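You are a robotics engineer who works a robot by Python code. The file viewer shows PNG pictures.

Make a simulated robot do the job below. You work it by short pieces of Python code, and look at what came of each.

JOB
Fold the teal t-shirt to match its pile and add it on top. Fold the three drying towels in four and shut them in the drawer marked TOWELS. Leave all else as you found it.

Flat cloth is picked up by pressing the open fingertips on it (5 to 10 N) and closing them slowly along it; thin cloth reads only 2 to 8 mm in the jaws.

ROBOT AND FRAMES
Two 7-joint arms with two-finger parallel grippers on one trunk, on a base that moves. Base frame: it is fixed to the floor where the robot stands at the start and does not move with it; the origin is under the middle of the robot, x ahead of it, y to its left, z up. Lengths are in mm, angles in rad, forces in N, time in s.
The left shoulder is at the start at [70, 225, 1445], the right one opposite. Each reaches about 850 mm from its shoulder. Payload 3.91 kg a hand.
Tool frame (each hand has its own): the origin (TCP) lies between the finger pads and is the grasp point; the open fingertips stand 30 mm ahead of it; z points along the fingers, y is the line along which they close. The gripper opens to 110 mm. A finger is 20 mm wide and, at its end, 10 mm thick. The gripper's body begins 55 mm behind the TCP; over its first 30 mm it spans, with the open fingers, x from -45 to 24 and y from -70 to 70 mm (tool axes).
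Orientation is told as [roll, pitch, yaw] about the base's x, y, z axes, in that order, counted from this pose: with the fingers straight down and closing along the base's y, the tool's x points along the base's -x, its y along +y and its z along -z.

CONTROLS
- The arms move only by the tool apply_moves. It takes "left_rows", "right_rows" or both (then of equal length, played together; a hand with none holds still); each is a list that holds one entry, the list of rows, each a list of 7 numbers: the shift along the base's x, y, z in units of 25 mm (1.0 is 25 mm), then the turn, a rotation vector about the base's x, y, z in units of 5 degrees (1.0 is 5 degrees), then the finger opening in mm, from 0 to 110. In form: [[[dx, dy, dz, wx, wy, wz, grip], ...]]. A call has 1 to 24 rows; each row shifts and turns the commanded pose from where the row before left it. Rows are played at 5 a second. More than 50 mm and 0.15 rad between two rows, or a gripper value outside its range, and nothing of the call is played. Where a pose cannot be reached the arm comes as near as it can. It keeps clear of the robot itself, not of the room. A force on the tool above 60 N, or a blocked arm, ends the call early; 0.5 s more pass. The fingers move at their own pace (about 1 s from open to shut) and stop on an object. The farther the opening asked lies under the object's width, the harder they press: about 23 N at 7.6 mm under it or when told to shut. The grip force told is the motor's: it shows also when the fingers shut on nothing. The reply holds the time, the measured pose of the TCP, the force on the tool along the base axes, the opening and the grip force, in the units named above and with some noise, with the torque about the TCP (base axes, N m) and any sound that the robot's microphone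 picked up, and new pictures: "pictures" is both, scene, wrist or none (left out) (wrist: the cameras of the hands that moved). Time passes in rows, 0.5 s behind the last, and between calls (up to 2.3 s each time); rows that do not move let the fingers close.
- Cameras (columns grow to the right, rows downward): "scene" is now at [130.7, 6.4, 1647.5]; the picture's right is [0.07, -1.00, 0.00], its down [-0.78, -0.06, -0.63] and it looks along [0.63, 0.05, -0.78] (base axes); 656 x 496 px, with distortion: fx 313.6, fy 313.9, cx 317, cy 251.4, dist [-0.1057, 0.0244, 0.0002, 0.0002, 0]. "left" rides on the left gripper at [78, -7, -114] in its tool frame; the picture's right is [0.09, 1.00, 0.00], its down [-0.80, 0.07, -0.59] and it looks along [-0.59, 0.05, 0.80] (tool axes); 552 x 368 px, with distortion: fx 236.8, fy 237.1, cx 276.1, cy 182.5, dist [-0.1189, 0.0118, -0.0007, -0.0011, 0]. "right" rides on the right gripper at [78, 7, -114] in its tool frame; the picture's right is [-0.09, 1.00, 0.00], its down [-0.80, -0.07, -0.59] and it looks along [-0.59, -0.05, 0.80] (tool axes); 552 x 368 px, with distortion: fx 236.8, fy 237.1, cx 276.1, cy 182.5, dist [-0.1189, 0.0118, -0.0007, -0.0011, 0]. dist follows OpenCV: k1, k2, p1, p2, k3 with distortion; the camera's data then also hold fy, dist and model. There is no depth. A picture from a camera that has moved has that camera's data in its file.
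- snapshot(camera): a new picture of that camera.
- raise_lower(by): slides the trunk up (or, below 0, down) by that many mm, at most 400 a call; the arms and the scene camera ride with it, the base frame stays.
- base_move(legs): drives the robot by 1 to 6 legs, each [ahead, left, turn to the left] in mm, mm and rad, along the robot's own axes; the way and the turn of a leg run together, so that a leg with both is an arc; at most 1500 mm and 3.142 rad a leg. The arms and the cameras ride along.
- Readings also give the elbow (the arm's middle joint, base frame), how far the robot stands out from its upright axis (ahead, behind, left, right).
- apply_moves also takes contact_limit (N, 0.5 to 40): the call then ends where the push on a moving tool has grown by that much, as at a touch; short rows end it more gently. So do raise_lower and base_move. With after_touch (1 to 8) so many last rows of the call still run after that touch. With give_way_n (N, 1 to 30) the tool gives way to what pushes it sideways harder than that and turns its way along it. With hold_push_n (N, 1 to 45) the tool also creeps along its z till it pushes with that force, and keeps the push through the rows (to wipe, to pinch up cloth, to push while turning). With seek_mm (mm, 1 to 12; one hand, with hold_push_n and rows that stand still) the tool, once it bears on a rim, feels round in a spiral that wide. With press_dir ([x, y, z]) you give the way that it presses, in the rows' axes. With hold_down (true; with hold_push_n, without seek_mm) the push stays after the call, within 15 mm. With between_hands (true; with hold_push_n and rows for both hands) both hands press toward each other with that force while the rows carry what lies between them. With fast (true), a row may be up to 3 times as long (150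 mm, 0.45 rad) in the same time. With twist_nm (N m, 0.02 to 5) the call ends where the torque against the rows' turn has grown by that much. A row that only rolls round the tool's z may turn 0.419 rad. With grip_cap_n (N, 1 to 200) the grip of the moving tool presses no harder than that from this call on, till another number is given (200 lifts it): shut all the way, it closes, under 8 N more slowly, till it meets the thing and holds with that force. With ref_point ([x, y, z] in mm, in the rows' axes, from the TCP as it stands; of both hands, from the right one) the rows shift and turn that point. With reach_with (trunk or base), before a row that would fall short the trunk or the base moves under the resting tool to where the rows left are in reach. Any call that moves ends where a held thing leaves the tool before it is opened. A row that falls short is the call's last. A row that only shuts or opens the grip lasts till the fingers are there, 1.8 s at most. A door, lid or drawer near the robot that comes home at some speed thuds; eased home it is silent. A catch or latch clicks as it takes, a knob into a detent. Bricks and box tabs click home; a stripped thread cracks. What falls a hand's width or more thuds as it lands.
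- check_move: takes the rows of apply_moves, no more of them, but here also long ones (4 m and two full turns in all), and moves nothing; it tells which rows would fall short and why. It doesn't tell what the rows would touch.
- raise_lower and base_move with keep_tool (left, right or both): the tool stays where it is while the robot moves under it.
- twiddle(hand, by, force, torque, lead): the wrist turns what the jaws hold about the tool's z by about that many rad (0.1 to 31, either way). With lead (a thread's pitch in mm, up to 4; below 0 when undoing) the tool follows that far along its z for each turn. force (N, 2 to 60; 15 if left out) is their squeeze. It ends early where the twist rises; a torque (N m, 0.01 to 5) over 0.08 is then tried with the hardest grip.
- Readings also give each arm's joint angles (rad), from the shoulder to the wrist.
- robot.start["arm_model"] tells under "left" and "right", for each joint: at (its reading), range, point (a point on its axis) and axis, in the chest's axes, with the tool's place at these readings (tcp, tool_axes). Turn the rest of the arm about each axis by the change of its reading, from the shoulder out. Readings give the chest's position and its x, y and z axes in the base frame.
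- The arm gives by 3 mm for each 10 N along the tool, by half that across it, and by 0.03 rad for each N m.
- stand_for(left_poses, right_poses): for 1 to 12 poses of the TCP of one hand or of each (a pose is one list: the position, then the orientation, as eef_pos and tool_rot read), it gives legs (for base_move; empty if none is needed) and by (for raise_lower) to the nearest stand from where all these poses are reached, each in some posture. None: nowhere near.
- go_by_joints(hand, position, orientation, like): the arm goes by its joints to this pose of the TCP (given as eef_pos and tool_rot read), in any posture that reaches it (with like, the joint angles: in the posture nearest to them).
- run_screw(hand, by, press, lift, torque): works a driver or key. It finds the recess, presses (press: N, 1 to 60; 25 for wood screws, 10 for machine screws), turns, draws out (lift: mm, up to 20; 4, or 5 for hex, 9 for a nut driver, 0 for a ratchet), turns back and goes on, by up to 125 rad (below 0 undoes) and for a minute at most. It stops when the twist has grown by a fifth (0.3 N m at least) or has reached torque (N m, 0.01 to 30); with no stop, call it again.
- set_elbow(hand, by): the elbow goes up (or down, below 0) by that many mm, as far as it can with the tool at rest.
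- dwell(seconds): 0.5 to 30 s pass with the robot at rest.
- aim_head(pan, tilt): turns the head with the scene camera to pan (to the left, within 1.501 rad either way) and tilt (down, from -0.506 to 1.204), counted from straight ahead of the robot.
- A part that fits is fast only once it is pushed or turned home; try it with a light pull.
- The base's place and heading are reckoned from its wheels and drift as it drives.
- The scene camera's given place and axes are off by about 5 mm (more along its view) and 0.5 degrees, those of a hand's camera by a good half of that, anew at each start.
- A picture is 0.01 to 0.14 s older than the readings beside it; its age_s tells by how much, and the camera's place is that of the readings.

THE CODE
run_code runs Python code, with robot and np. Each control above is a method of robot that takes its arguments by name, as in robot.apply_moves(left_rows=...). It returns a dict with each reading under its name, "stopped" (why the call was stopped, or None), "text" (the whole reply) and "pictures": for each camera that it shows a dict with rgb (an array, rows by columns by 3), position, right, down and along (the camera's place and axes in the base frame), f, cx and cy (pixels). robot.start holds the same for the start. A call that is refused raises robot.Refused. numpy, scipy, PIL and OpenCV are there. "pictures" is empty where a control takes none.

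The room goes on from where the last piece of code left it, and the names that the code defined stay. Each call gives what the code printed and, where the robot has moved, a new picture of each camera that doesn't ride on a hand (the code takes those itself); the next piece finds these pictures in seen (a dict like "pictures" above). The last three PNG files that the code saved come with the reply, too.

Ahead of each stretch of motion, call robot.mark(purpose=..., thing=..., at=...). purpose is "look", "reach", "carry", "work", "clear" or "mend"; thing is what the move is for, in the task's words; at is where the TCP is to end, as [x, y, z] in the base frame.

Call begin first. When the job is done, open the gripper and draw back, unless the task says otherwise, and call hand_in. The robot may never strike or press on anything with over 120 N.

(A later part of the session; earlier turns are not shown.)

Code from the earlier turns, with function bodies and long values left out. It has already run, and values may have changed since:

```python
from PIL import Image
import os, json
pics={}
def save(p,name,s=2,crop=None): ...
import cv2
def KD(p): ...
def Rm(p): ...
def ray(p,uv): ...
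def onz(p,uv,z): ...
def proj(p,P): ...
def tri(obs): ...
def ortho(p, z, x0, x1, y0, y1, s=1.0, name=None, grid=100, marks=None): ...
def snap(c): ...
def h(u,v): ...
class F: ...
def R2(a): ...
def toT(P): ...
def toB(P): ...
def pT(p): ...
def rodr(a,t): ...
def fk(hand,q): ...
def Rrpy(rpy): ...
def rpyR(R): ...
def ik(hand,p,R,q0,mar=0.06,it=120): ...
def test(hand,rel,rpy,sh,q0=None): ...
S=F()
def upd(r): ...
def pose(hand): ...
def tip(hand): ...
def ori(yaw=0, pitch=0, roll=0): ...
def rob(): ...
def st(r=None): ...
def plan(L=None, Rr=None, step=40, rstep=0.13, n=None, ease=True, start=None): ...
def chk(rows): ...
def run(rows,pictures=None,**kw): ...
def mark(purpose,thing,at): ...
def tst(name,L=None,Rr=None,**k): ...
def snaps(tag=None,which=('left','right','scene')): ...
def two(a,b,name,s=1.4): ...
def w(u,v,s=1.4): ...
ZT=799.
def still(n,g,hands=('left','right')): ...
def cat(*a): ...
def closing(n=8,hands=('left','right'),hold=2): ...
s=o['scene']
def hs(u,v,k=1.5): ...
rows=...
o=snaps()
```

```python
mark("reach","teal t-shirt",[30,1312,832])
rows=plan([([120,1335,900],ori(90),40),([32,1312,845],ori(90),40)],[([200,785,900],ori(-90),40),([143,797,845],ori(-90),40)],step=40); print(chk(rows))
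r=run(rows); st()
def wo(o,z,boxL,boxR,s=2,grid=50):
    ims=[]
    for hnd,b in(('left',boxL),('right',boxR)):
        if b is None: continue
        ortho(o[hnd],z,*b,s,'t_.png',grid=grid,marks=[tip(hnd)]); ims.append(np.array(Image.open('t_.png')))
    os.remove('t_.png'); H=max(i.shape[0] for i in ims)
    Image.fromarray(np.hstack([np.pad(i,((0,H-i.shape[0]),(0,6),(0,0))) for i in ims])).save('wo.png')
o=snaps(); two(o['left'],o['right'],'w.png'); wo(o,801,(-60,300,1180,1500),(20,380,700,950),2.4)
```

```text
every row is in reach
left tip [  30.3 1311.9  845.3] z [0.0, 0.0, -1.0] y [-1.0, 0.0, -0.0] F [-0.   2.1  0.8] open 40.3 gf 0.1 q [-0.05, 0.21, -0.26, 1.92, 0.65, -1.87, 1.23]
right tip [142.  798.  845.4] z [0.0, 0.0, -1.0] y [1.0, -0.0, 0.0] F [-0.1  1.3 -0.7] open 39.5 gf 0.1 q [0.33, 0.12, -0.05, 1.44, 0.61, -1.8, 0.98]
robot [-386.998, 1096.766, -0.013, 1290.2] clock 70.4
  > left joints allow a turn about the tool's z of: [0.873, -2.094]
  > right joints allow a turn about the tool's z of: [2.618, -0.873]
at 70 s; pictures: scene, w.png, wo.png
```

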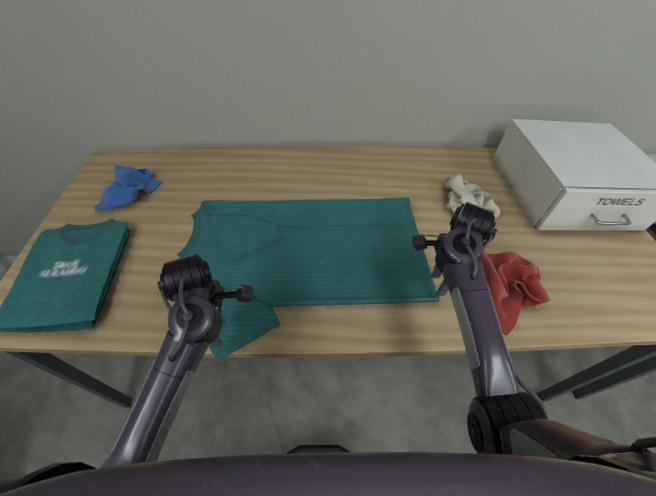

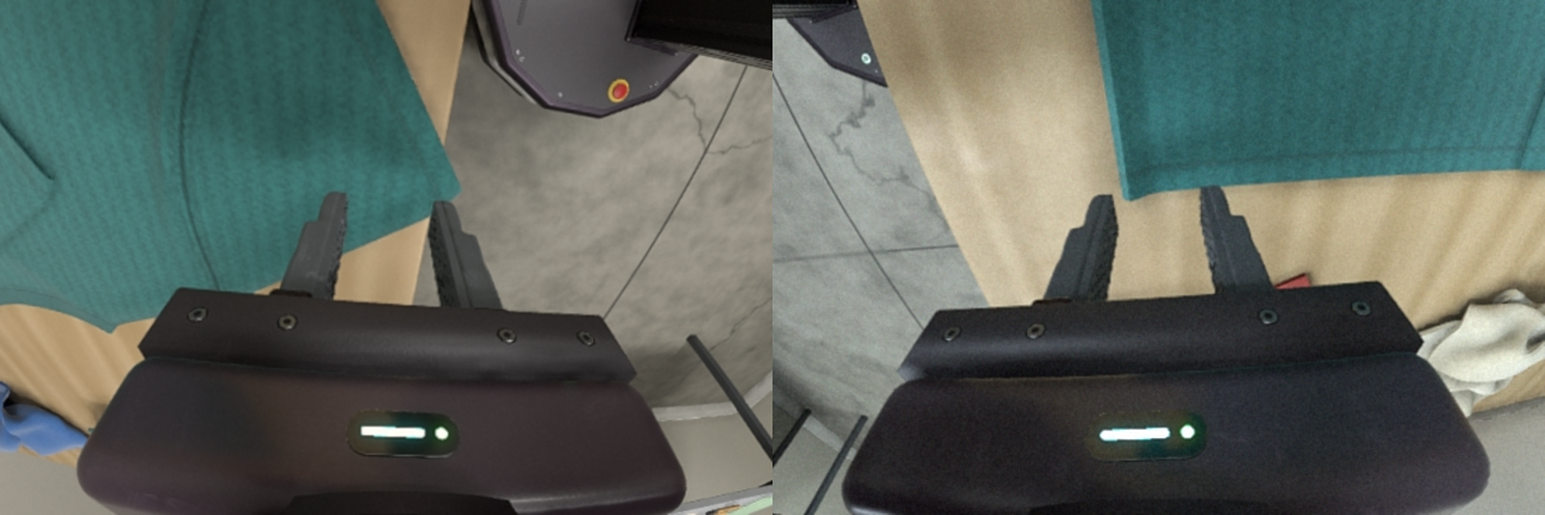

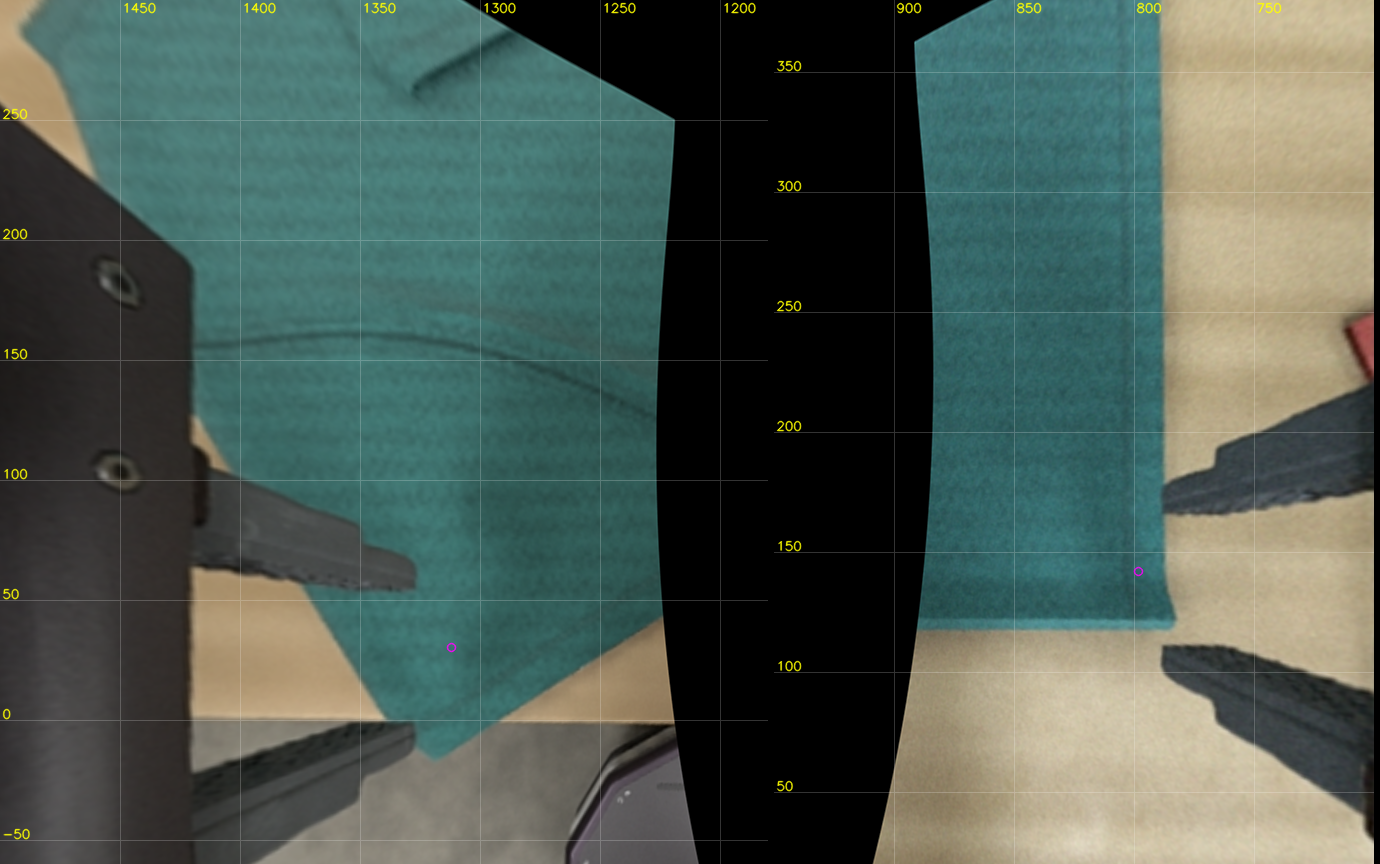

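```python
def pinch(hands=('left','right'),N=7,steps=None,**kw):
    r=run(still(4,None,hands),hold_push_n=N,**kw); st()
    g0=min(S.g[x] for x in hands)
    steps=steps or [g for g in np.arange(g0-11,13,-11)]+[0,0]
    r=run({x+'_rows':[[0,0,0,0,0,0,float(g)] for g in steps] for x in hands},hold_push_n=N,**kw); st(); return r
r=run(plan([([30,1314,806],ori(90),40)],[([137,802,806],ori(-90),40)],step=20))
mark("work","teal t-shirt",[30,1314,832])
r=pinch()
o=snaps(); two(o['left'],o['right'],'w.png')
```

```text
left tip [  29.7 1314.1  802.4] z [0.0, -0.01, -1.0] y [-1.0, 0.0, -0.0] F [-0.2 -0.4  4.5] open 40.3 gf 0.1 q [-0.08, 0.12, -0.21, 1.81, 0.65, -1.74, 1.15]
right tip [137.3 801.7 801.6] z [0.0, -0.0, -1.0] y [1.0, -0.0, 0.0] F [-0.3 -0.3  7.6] open 39.1 gf 0.0 q [0.3, 0.06, -0.0, 1.36, 0.6, -1.67, 0.95]
robot [-387.096, 1096.784, -0.013, 1290.4] clock 72.7
  > left joints allow a turn about the tool's z of: [1.047, -2.269]
  > right joints allow a turn about the tool's z of: [2.793, -1.222]
left tip [  30.6 1313.8  802.2] z [-0.0, -0.0, -1.0] y [-1.0, 0.0, 0.0] F [ 0.3 -0.5  7.7] open 2.3 gf 15.5 q [-0.08, 0.12, -0.21, 1.81, 0.65, -1.74, 1.16]
right tip [138.6 801.8 801.7] z [0.01, -0.0, -1.0] y [1.0, 0.01, 0.01] F [ 4.3 -0.2  5.6] open 8.4 gf 3.8 q [0.3, 0.06, -0.01, 1.36, 0.6, -1.66, 0.94]
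robot [-387.096, 1096.784, -0.013, 1290.2] clock 81.3
  > left joints allow a turn about the tool's z of: [1.222, -2.269]
  > right joints allow a turn about the tool's z of: [2.793, -1.222]
at 81 s; pictures: scene, w.png
```

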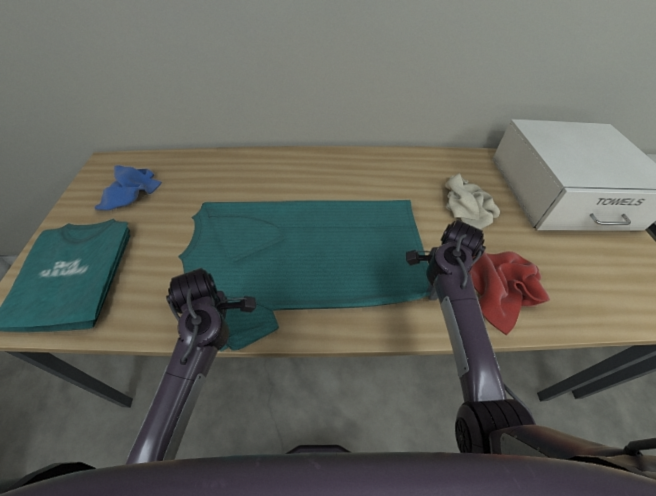

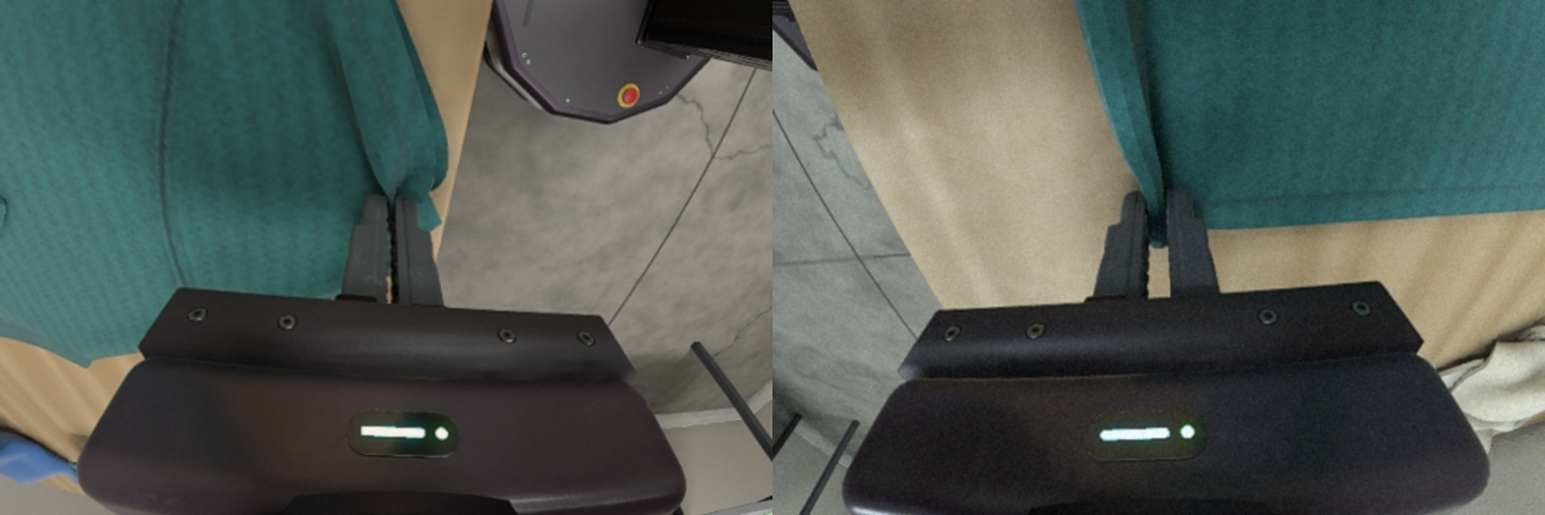

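```python
def tealmask(im):
    f=im.astype(float); return (f[...,1]>f[...,0]*1.25+4)&(f[...,1]>45)&(f[...,2]<f[...,1]*1.2)
def edges(p,z,vs,u0=-50,u1=620,mask=tealmask):
    out=[]
    for v in vs:
        us=np.arange(u0,u1,1.); uv=proj(p,np.c_[us,np.full_like(us,v),np.full_like(us,z)]).astype(np.float32)
        c=cv2.remap(p['rgb'],uv[None,:,0],uv[None,:,1],cv2.INTER_LINEAR)[0]; m=mask(c); i=np.where(m)[0]
        out.append((v,us[i[0]] if len(i) else None,us[i[-1]] if len(i) else None))
    return [(a,None if b is None else float(b),None if c is None else float(c)) for a,b,c in out]
print(edges(o['scene'],803,range(800,1470,80)))
ortho(o['scene'],ZT+3,-100,650,650,1650,1.3,'o.png')
print(onz(o['left'],w(90,367),801))
```

```text
[(800, 167.0, 499.0), (880, 127.0, 496.0), (960, 117.0, 496.0), (1040, 114.0, 497.0), (1120, 113.0, 498.0), (1200, 51.0, 495.0), (1280, 8.0, 495.0), (1360, 184.0, 496.0), (1440, 224.0, 498.0)]
[ 272.5 1484.   801. ]
at 81 s; pictures: o.png
```

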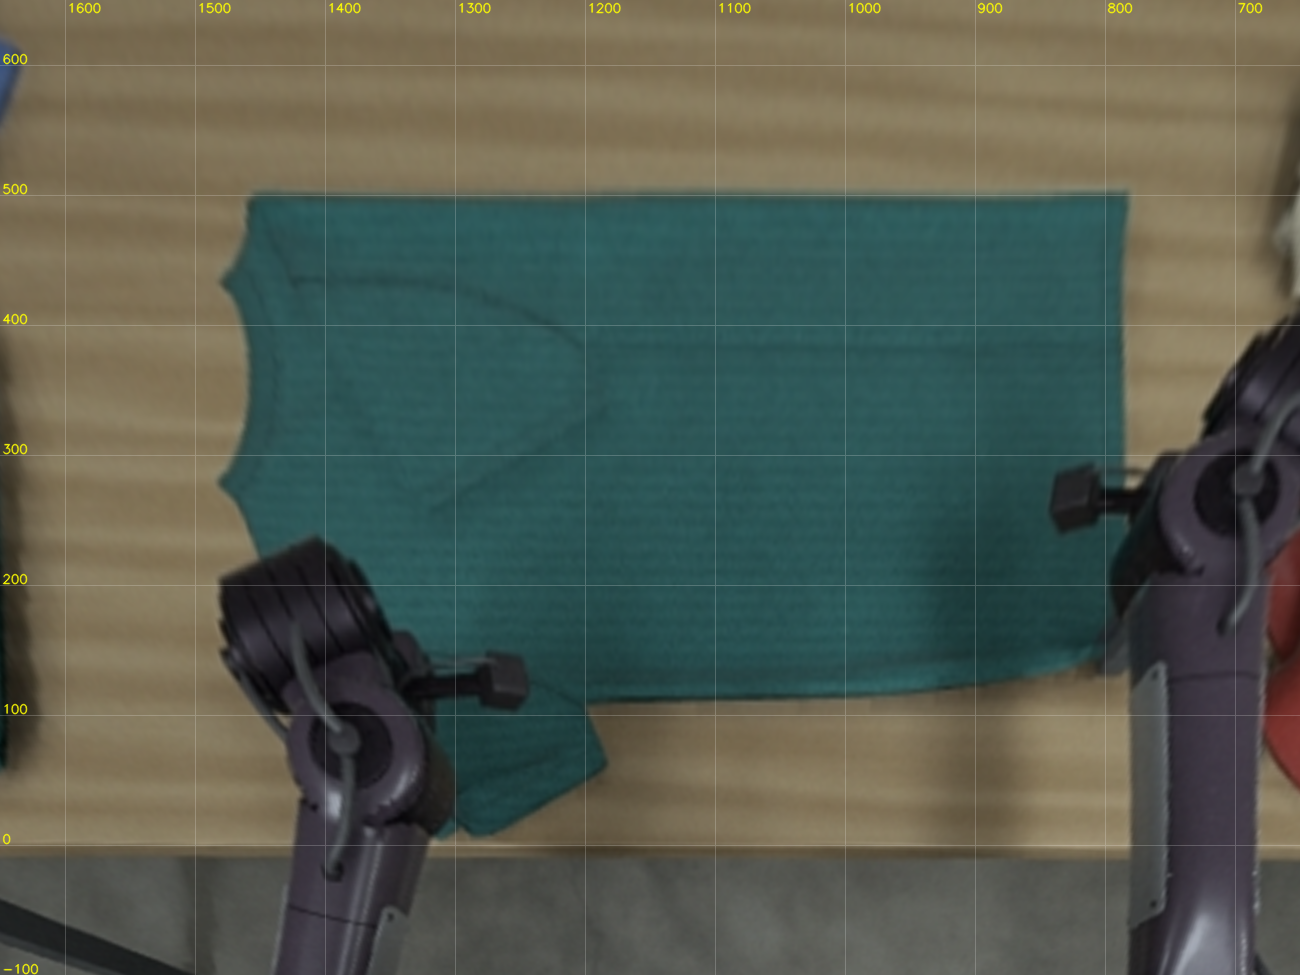

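```python
mark("work","teal t-shirt",[398,1314,845])
rows=plan([([62,1314,870],None),([140,1314,935],None)],[([152,802,832],None),([195,802,852],None)],step=25); print(chk(rows))
r=run(rows); st()
o=snaps(); two(o['left'],o['right'],'w.png')
```

```text
left hand would fall short: row 8 (row 8: joint 6 at its end (1 is at the shoulder); short by 13.0 mm and 0.0 rad; another posture of the arm reaches the last pose; with reach_with the robot looks for a place from which the rows are in reach)
left tip [ 120.8 1314.2  919.6] z [-0.0, -0.0, -1.0] y [-1.0, 0.0, 0.0] F [ 0.1 -1.1  0. ] open 2.3 gf 15.5 q [0.26, 0.02, -0.03, 1.76, 0.08, -2.01, 1.54]
right tip [188.8 802.1 845. ] z [0.0, -0.0, -1.0] y [1.0, 0.01, 0.0] F [-0.1  2.4 -1.6] open 3.4 gf 19.7 q [0.48, 0.08, -0.04, 1.23, 0.58, -1.73, 0.98]
robot [-386.998, 1096.766, -0.013, 1290.6] clock 84.1
  > left hand out of reach, approached as far as the arm can: row 8 (row 8: joint 6 at its end (1 is at the shoulder); short by 13.0 mm and 0.0 rad)
  > left joints allow a turn about the tool's z of: [1.047, -1.571]
  > right joints allow a turn about the tool's z of: [2.793, -1.047]
at 85 s; pictures: scene, w.png
```

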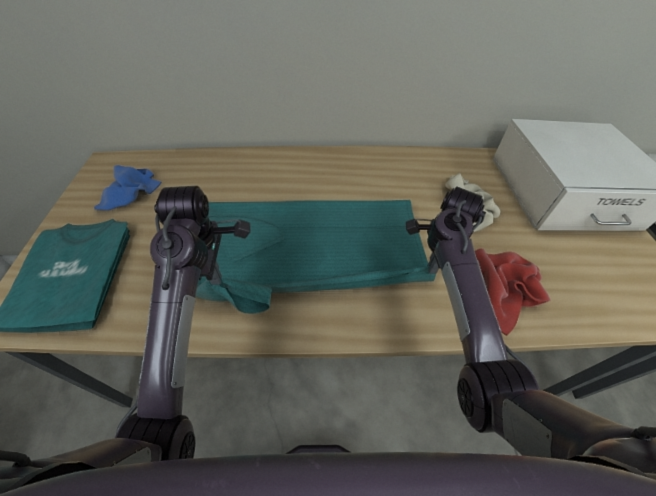

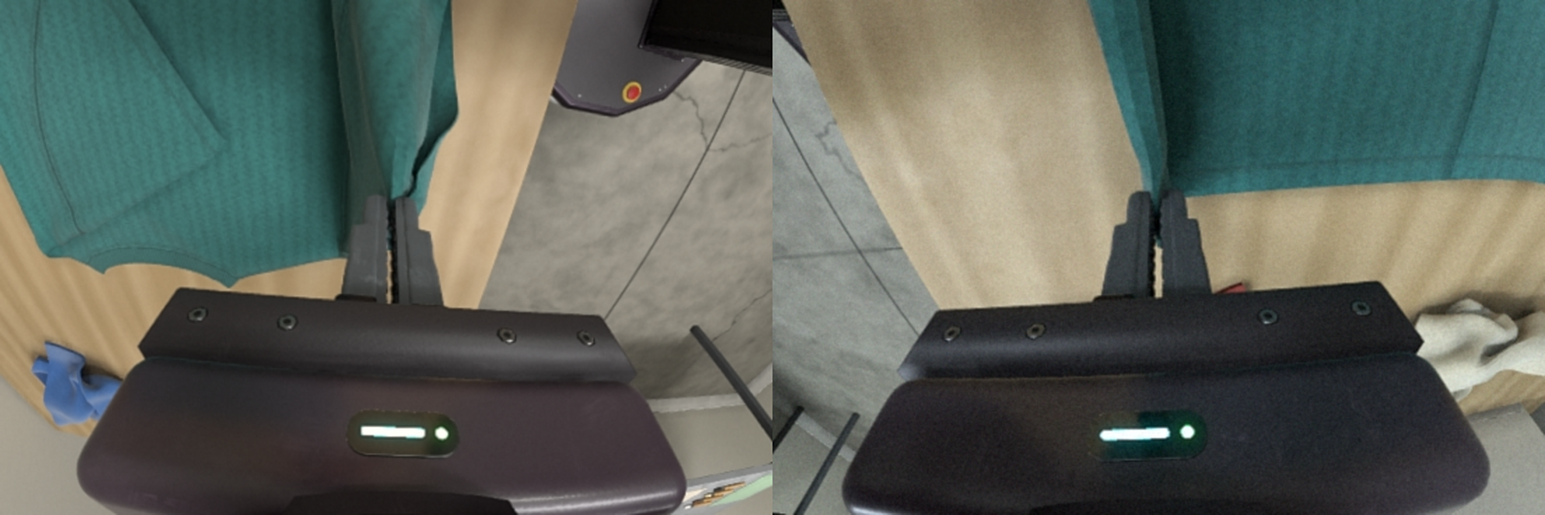

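```python
def go(L=None,Rr=None,pictures=None,kw={},**k):
    rows=plan(L,Rr,**k); t=chk(rows)
    if 'every row is in reach' not in t: raise RuntimeError('not run: '+t)
    return run(rows,pictures=pictures,**kw)
r=upd(robot.base_move(legs=[[140,0,0]],keep_tool='right')); st()
o=snaps(); two(o['left'],o['right'],'w.png')
tst('end',[([335,1314,880],None),([396,1314,818],None)],[([245,802,842],None),([287,802,814],None)],step=22)
```

```text
left tip [ 260.8 1310.3  920. ] z [-0.0, -0.0, -1.0] y [-1.0, 0.0, -0.0] F [ 1.7 -0.6  0.8] open 2.3 gf 15.5 q [0.26, 0.02, -0.03, 1.76, 0.08, -2.01, 1.54]
right tip [188.  800.2 845.7] z [0.0, -0.0, -1.0] y [1.0, 0.0, 0.0] F [ 0.3  1.6 -1.2] open 3.4 gf 19.2 q [0.02, 0.19, -0.08, 1.82, 0.68, -1.87, 0.98]
robot [-245.58, 1096.377, -0.014, 1290.6] clock 88.4
end 9 every row is in reach
at 89 s; pictures: scene, w.png
```

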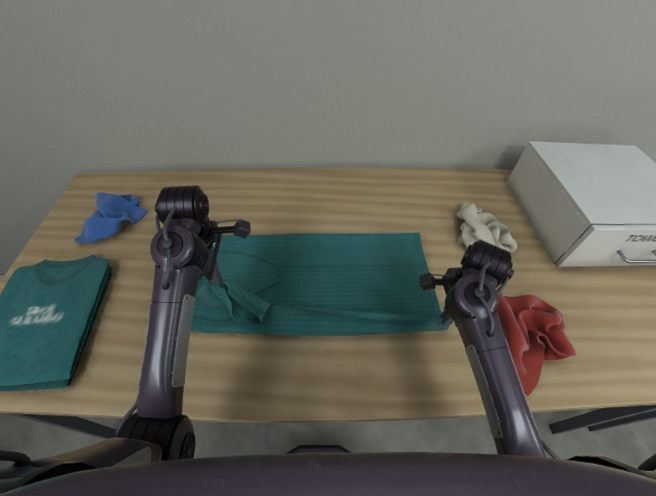

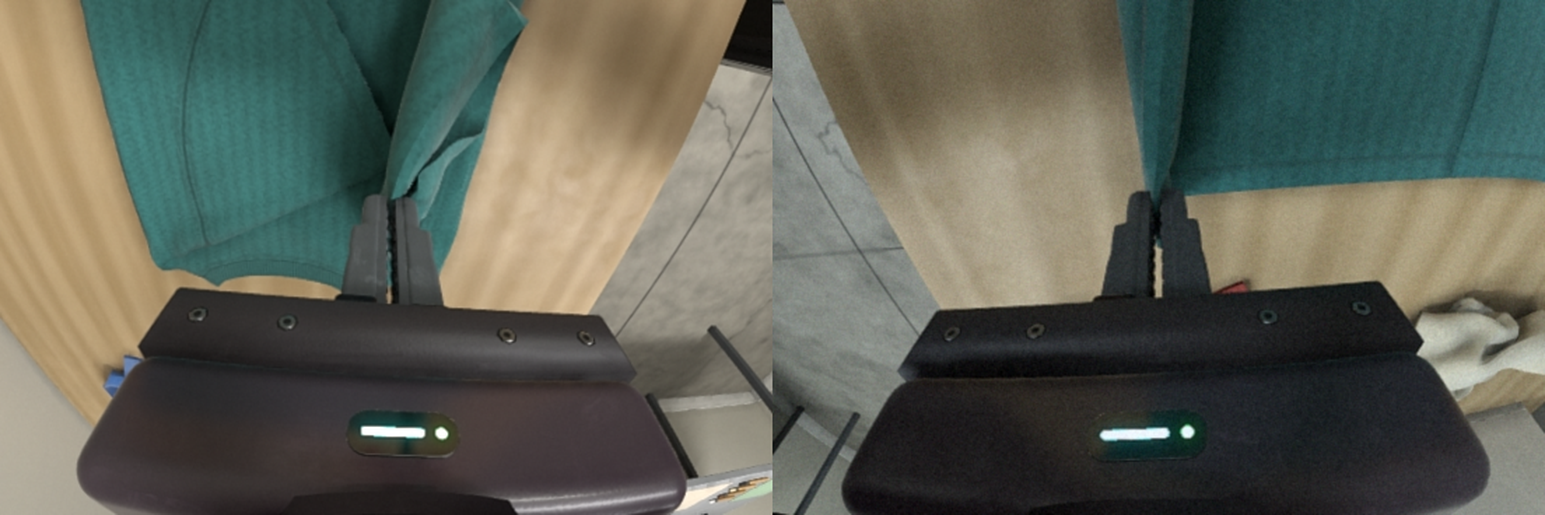

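```python
r=go([([335,1314,880],None),([392,1314,820],None)],[([245,802,842],None),([284,802,816],None)],step=22); st()
o=snaps(); two(o['left'],o['right'],'w.png'); ortho(o['scene'],ZT+4,100,600,700,1600,1.6,'o.png',grid=50)
print(edges(o['scene'],803,range(800,1470,80)))
```

```text
left tip [ 392.6 1314.   819.7] z [-0.0, -0.0, -1.0] y [-1.0, 0.0, -0.0] F [-0.4 -1.4  0.5] open 2.3 gf 16.0 q [0.66, -0.0, 0.0, 0.9, 0.08, -1.56, 1.5]
right tip [284.4 802.1 817.1] z [0.0, -0.0, -1.0] y [1.0, 0.0, 0.0] F [ 0.7  0.9 -1.6] open 3.4 gf 18.8 q [0.32, 0.08, -0.04, 1.38, 0.61, -1.72, 0.96]
robot [-245.777, 1096.414, -0.014, 1290.6] clock 92.0
  > left joints allow a turn about the tool's z of: [5.934, -2.618]
  > right joints allow a turn about the tool's z of: [2.793, -1.047]
[(800, 230.0, 496.0), (880, 228.0, 494.0), (960, 226.0, 495.0), (1040, 225.0, 497.0), (1120, 224.0, 497.0), (1200, 223.0, 494.0), (1280, 225.0, 493.0), (1360, 226.0, 429.0), (1440, None, None)]
at 92 s; pictures: scene, w.png, o.png
```

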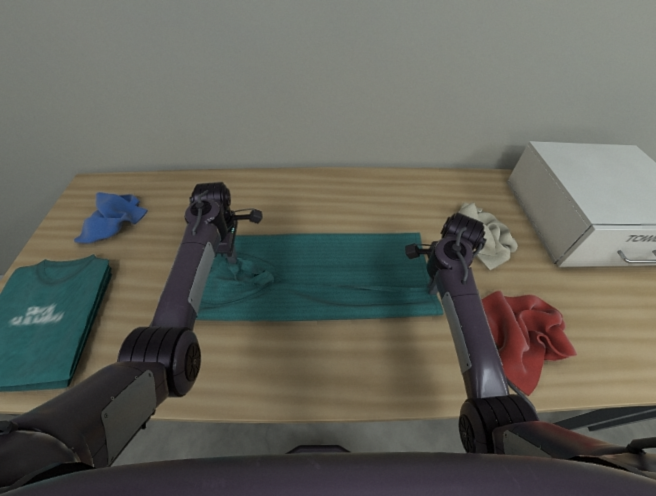

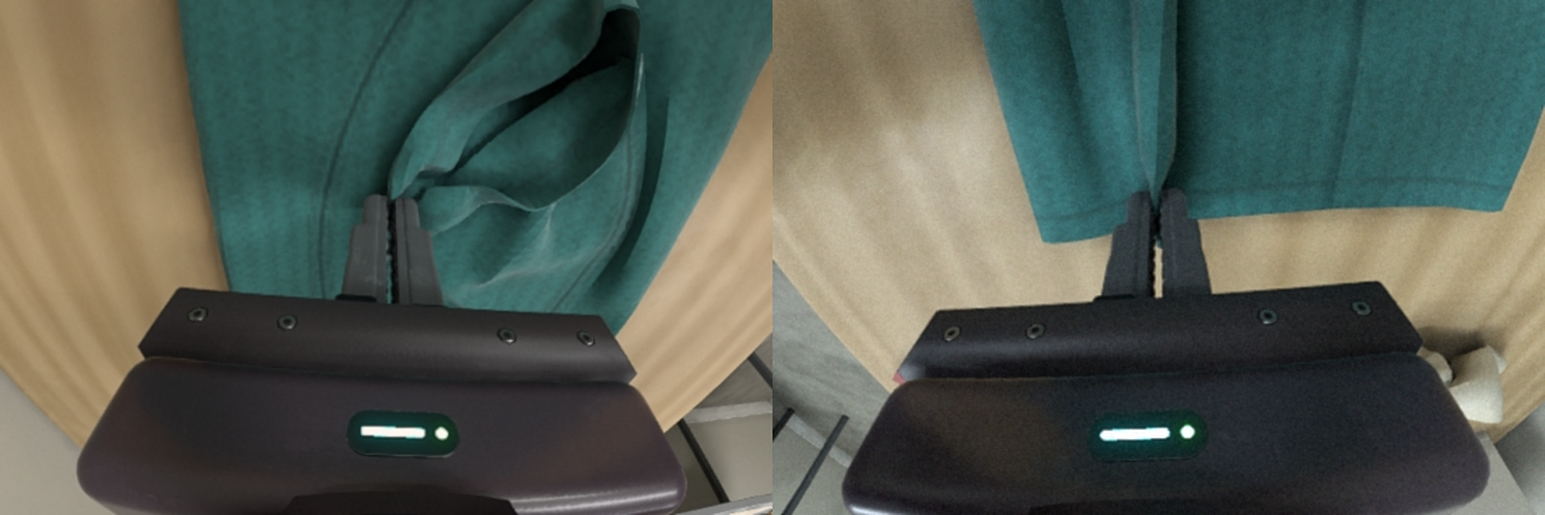

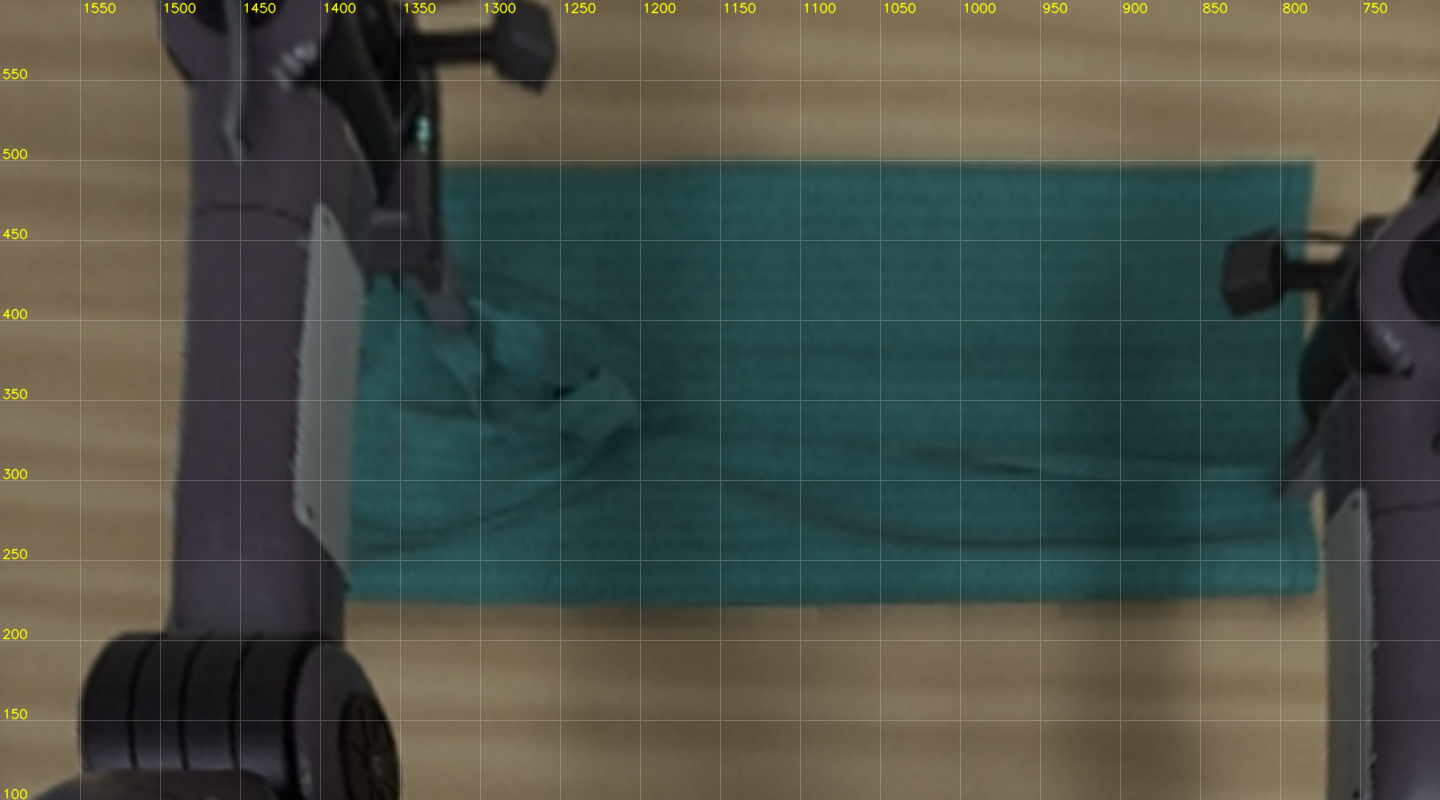

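```python
mark("clear","teal t-shirt",[440,1314,920])
r=run({'left_rows':[[0,0,0,0,0,0,30.]],'right_rows':[[0,0,0,0,0,0,30.]]})
r=go([([425,1314,820],None),([445,1316,835],None),([435,1340,900],None,50)],[([310,802,816],None),([335,802,828],None),([335,790,900],None,50)],step=22); st()
o=snaps(); two(o['left'],o['right'],'w.png'); ortho(o['scene'],ZT+4,100,600,700,1600,1.6,'o.png',grid=50)
print(edges(o['scene'],803,range(800,1470,80)))
```

```text
left tip [ 434.9 1340.1  899.6] z [-0.0, -0.0, -1.0] y [-1.0, 0.0, 0.0] F [ 1.6 -1.2 -0.9] open 50.2 gf 0.1 q [0.87, 0.03, 0.02, 0.79, 0.09, -1.65, 1.46]
right tip [335.4 791.1 900.1] z [0.0, -0.0, -1.0] y [1.0, 0.0, 0.0] F [-0.7  0.1 -2. ] open 50.9 gf 0.1 q [0.53, 0.14, -0.09, 1.31, 0.59, -1.88, 0.99]
robot [-245.777, 1096.414, -0.014, 1290.6] clock 95.9
  > left joints allow a turn about the tool's z of: [5.411, -2.443]
  > right joints allow a turn about the tool's z of: [2.618, -0.698]
[(800, 228.0, 496.0), (880, 226.0, 494.0), (960, 224.0, 496.0), (1040, 223.0, 497.0), (1120, 222.0, 497.0), (1200, 222.0, 494.0), (1280, 221.0, 494.0), (1360, 224.0, 495.0), (1440, 306.0, 497.0)]
at 96 s; pictures: scene, w.png, o.png
```

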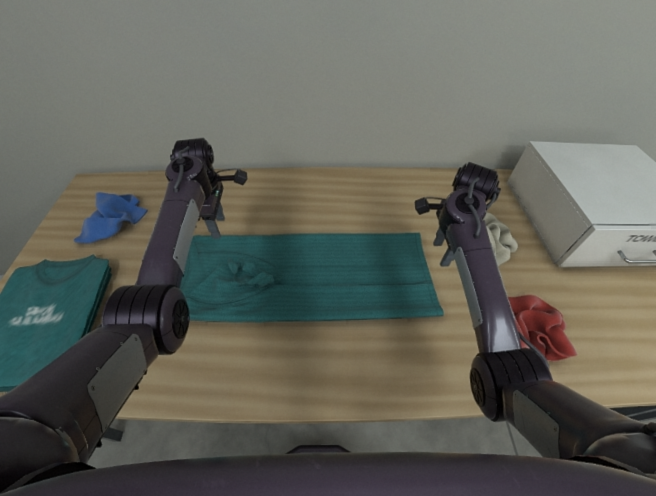

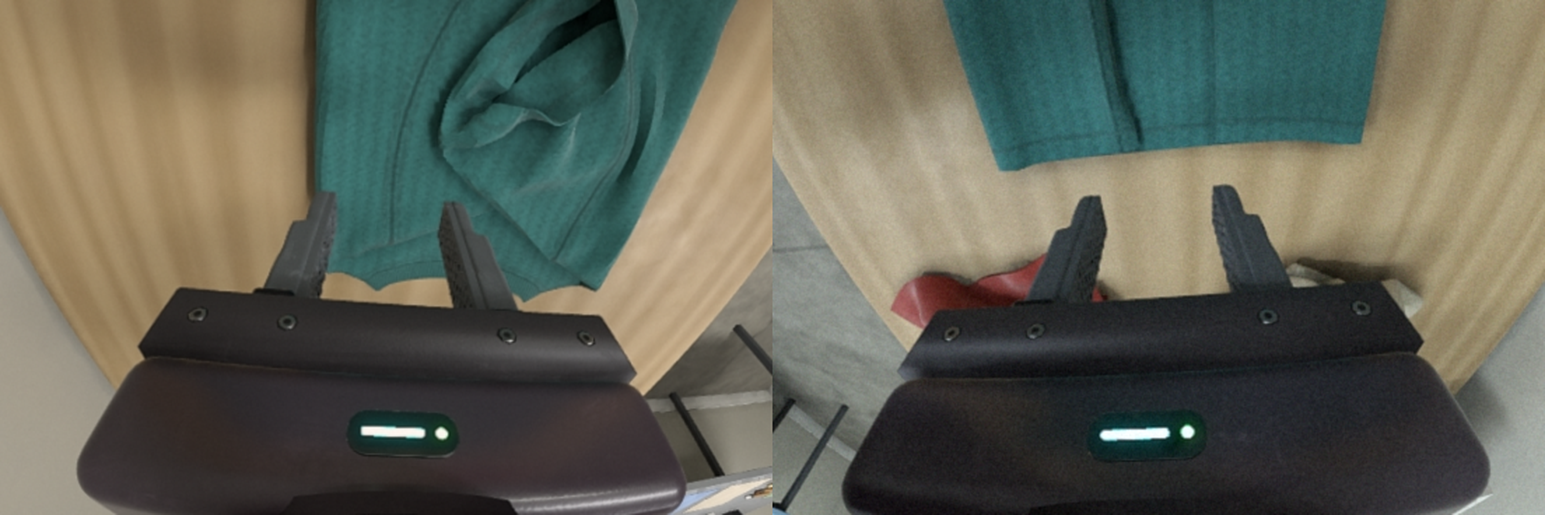

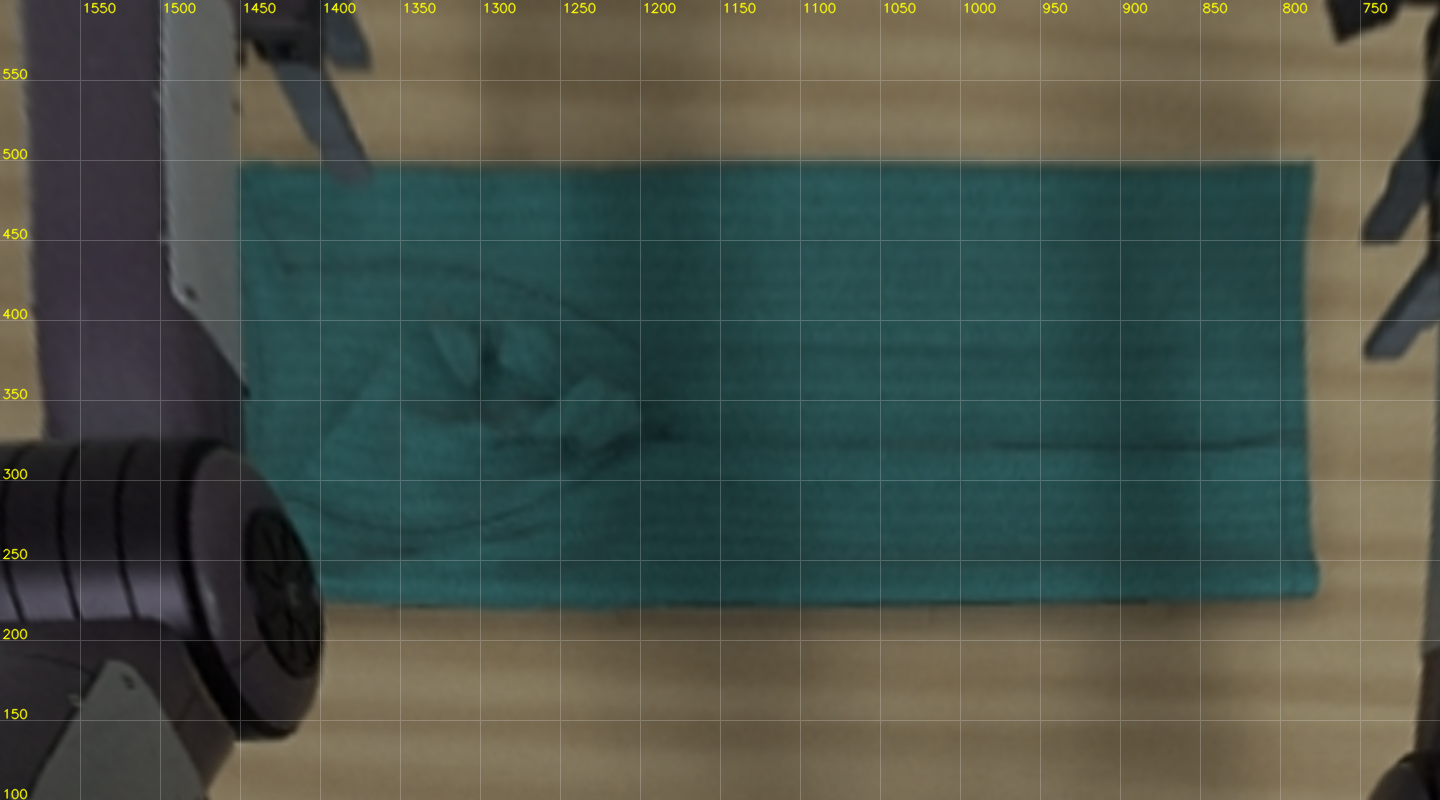

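```python
def enh(p,crop,s,name,g=1.0):
    im=np.array(Image.fromarray(p['rgb']).crop(crop).resize((int((crop[2]-crop[0])*s),int((crop[3]-crop[1])*s)),Image.BICUBIC)).astype(float)
    lo,hi=np.percentile(im,0.5),np.percentile(im[...,1],99); im=np.clip((im-lo)/(hi-lo),0,1)**g*255
    im=im.astype(np.uint8).copy()
    stp=20 if s<8 else 10
    for u in range((crop[0]//stp+1)*stp,crop[2],stp):
        x=int((u+.5-crop[0])*s); cv2.line(im,(x,0),(x,6),(255,255,0),1); cv2.putText(im,str(u),(x-12,18),0,0.38,(255,255,0),1,cv2.LINE_AA)
    for v in range((crop[1]//stp+1)*stp,crop[3],stp):
        y=int((v+.5-crop[1])*s); cv2.line(im,(0,y),(6,y),(255,255,0),1); cv2.putText(im,str(v),(8,y+4),0,0.38,(255,255,0),1,cv2.LINE_AA)
    if name: Image.fromarray(im).save(name)
    return im
pics['e']=o
enh(o['left'],(280,0,500,200),5,'c.png'); enh(o['scene'],(190,240,300,320),10,'c2.png')
```

```text
at 96 s; pictures: c.png, c2.png
```

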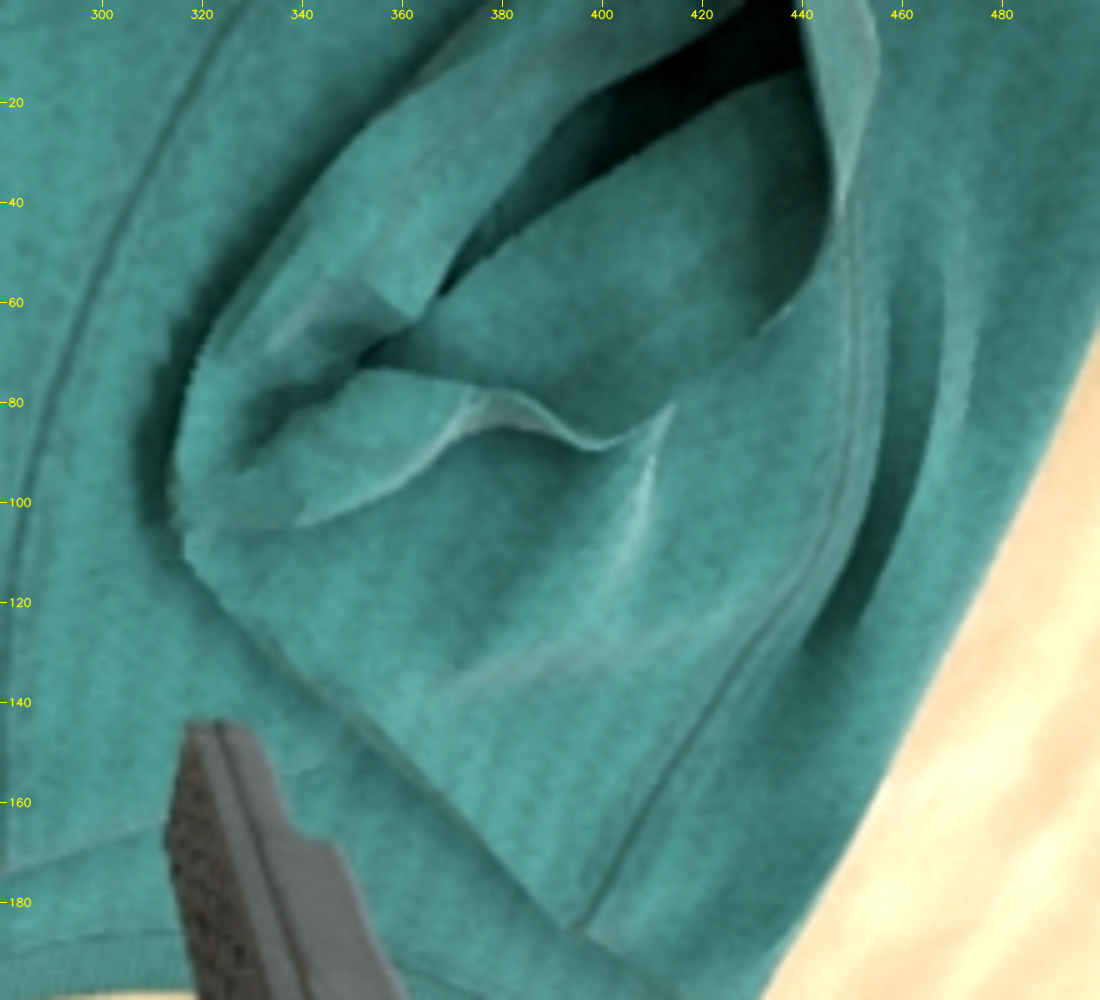

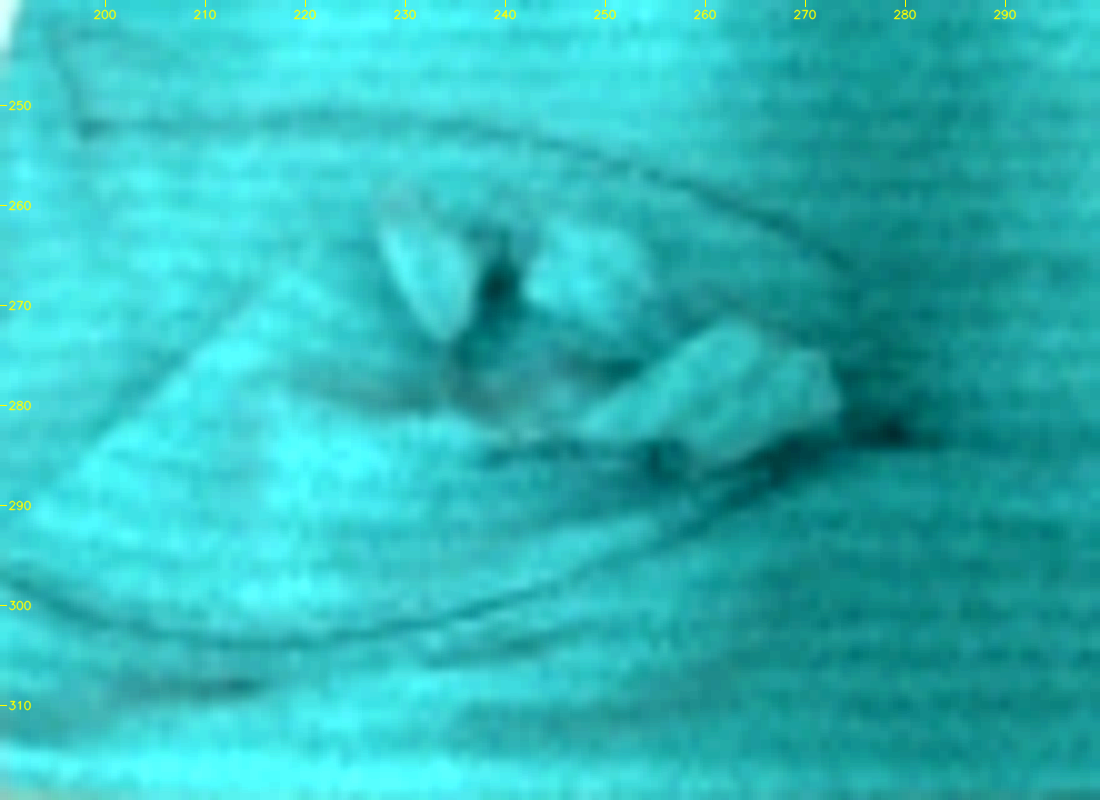

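```python
print(tri([(o['left'],(377,78)),(o['scene'],(234.5,273))]))
print(tri([(o['left'],(316,104)),(o['scene'],(227.5,260))]))
print(tri([(o['left'],(354,71)),(o['scene'],(239,268))]))
print(tri([(o['left'],(395,185)),(o['scene'],(190,294))]))
print(tri([(o['left'],(447,41)),(o['scene'],(248.5,281.5))]))
ortho(o['left'],818,250,480,1240,1450,4,'o.png',grid=20)
```

```text
(array([ 346.6, 1299.6,  824.1]), [array([ 0. , -0.1]), array([-0.,  0.])])
(array([ 396.3, 1330.3,  814.6]), [array([ 0.2, -2.3]), array([-0.8, -0.1])])
(array([ 367.5, 1294.8,  816.8]), [array([ 0.2, -3.1]), array([-1.,  0.])])
(array([ 286.3, 1408.7,  824.8]), [array([ 1.2, -4.3]), array([-2. , -0.8])])
(array([ 306.3, 1256.7,  845.2]), [array([ 0.3, -2.9]), array([-0.9,  0.1])])
at 96 s; pictures: o.png
```

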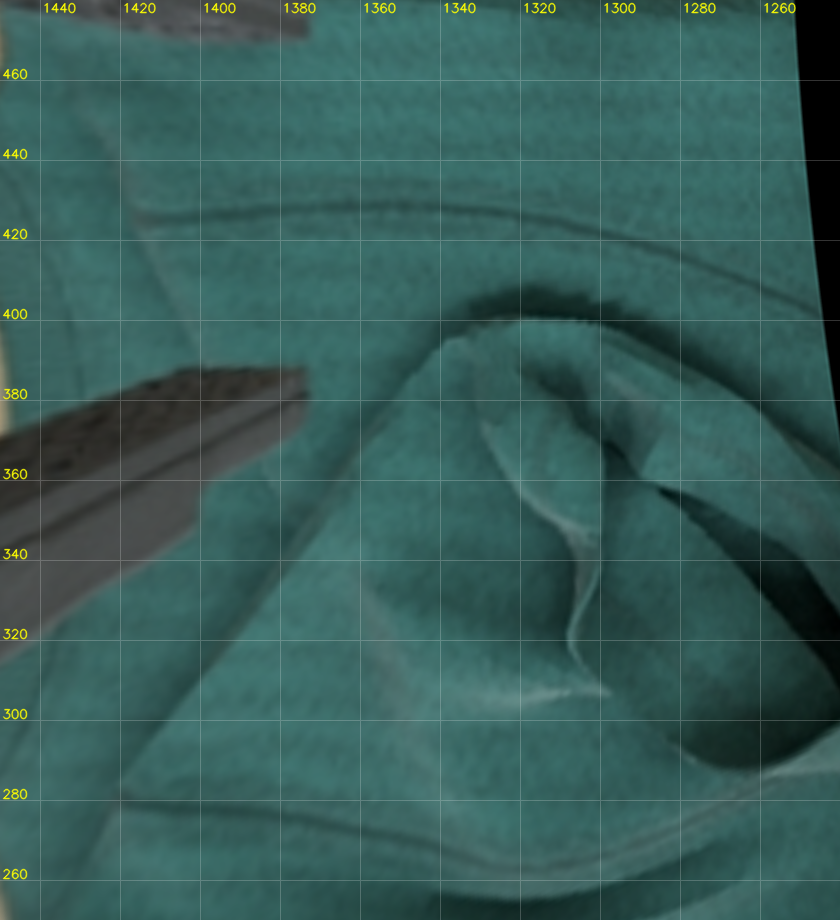

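```python
mark("mend","teal t-shirt",[355,1313,843])
r=go([([375,1320,860],ori(35),40),([356,1313,832],ori(29),40)],step=30); st()
o=snaps(which=('left',)); save(o['left'],'w.png',2.5); ortho(o['left'],820,250,480,1240,1450,4,'o.png',grid=20,marks=[tip('left')])
```

```text
left tip [ 355.8 1312.4  832.6] z [0.0, 0.0, -1.0] y [-0.48, 0.88, 0.0] F [1.3 0.1 0.9] open 41.4 gf 0.1 q [0.52, 0.01, 0.08, 1.14, -0.41, -1.66, 0.85]
right tip [334.7 790.7 899.9] z [0.0, -0.0, -1.0] y [1.0, 0.0, 0.0] F [-0.5  0.5 -1.6] open 50.9 gf 0.1 q [0.53, 0.14, -0.09, 1.31, 0.58, -1.88, 0.99]
robot [-245.777, 1096.414, -0.014, 1290.6] clock 98.3
  > left joints allow a turn about the tool's z of: [5.236, -4.014]
at 98 s; pictures: scene, w.png, o.png
```

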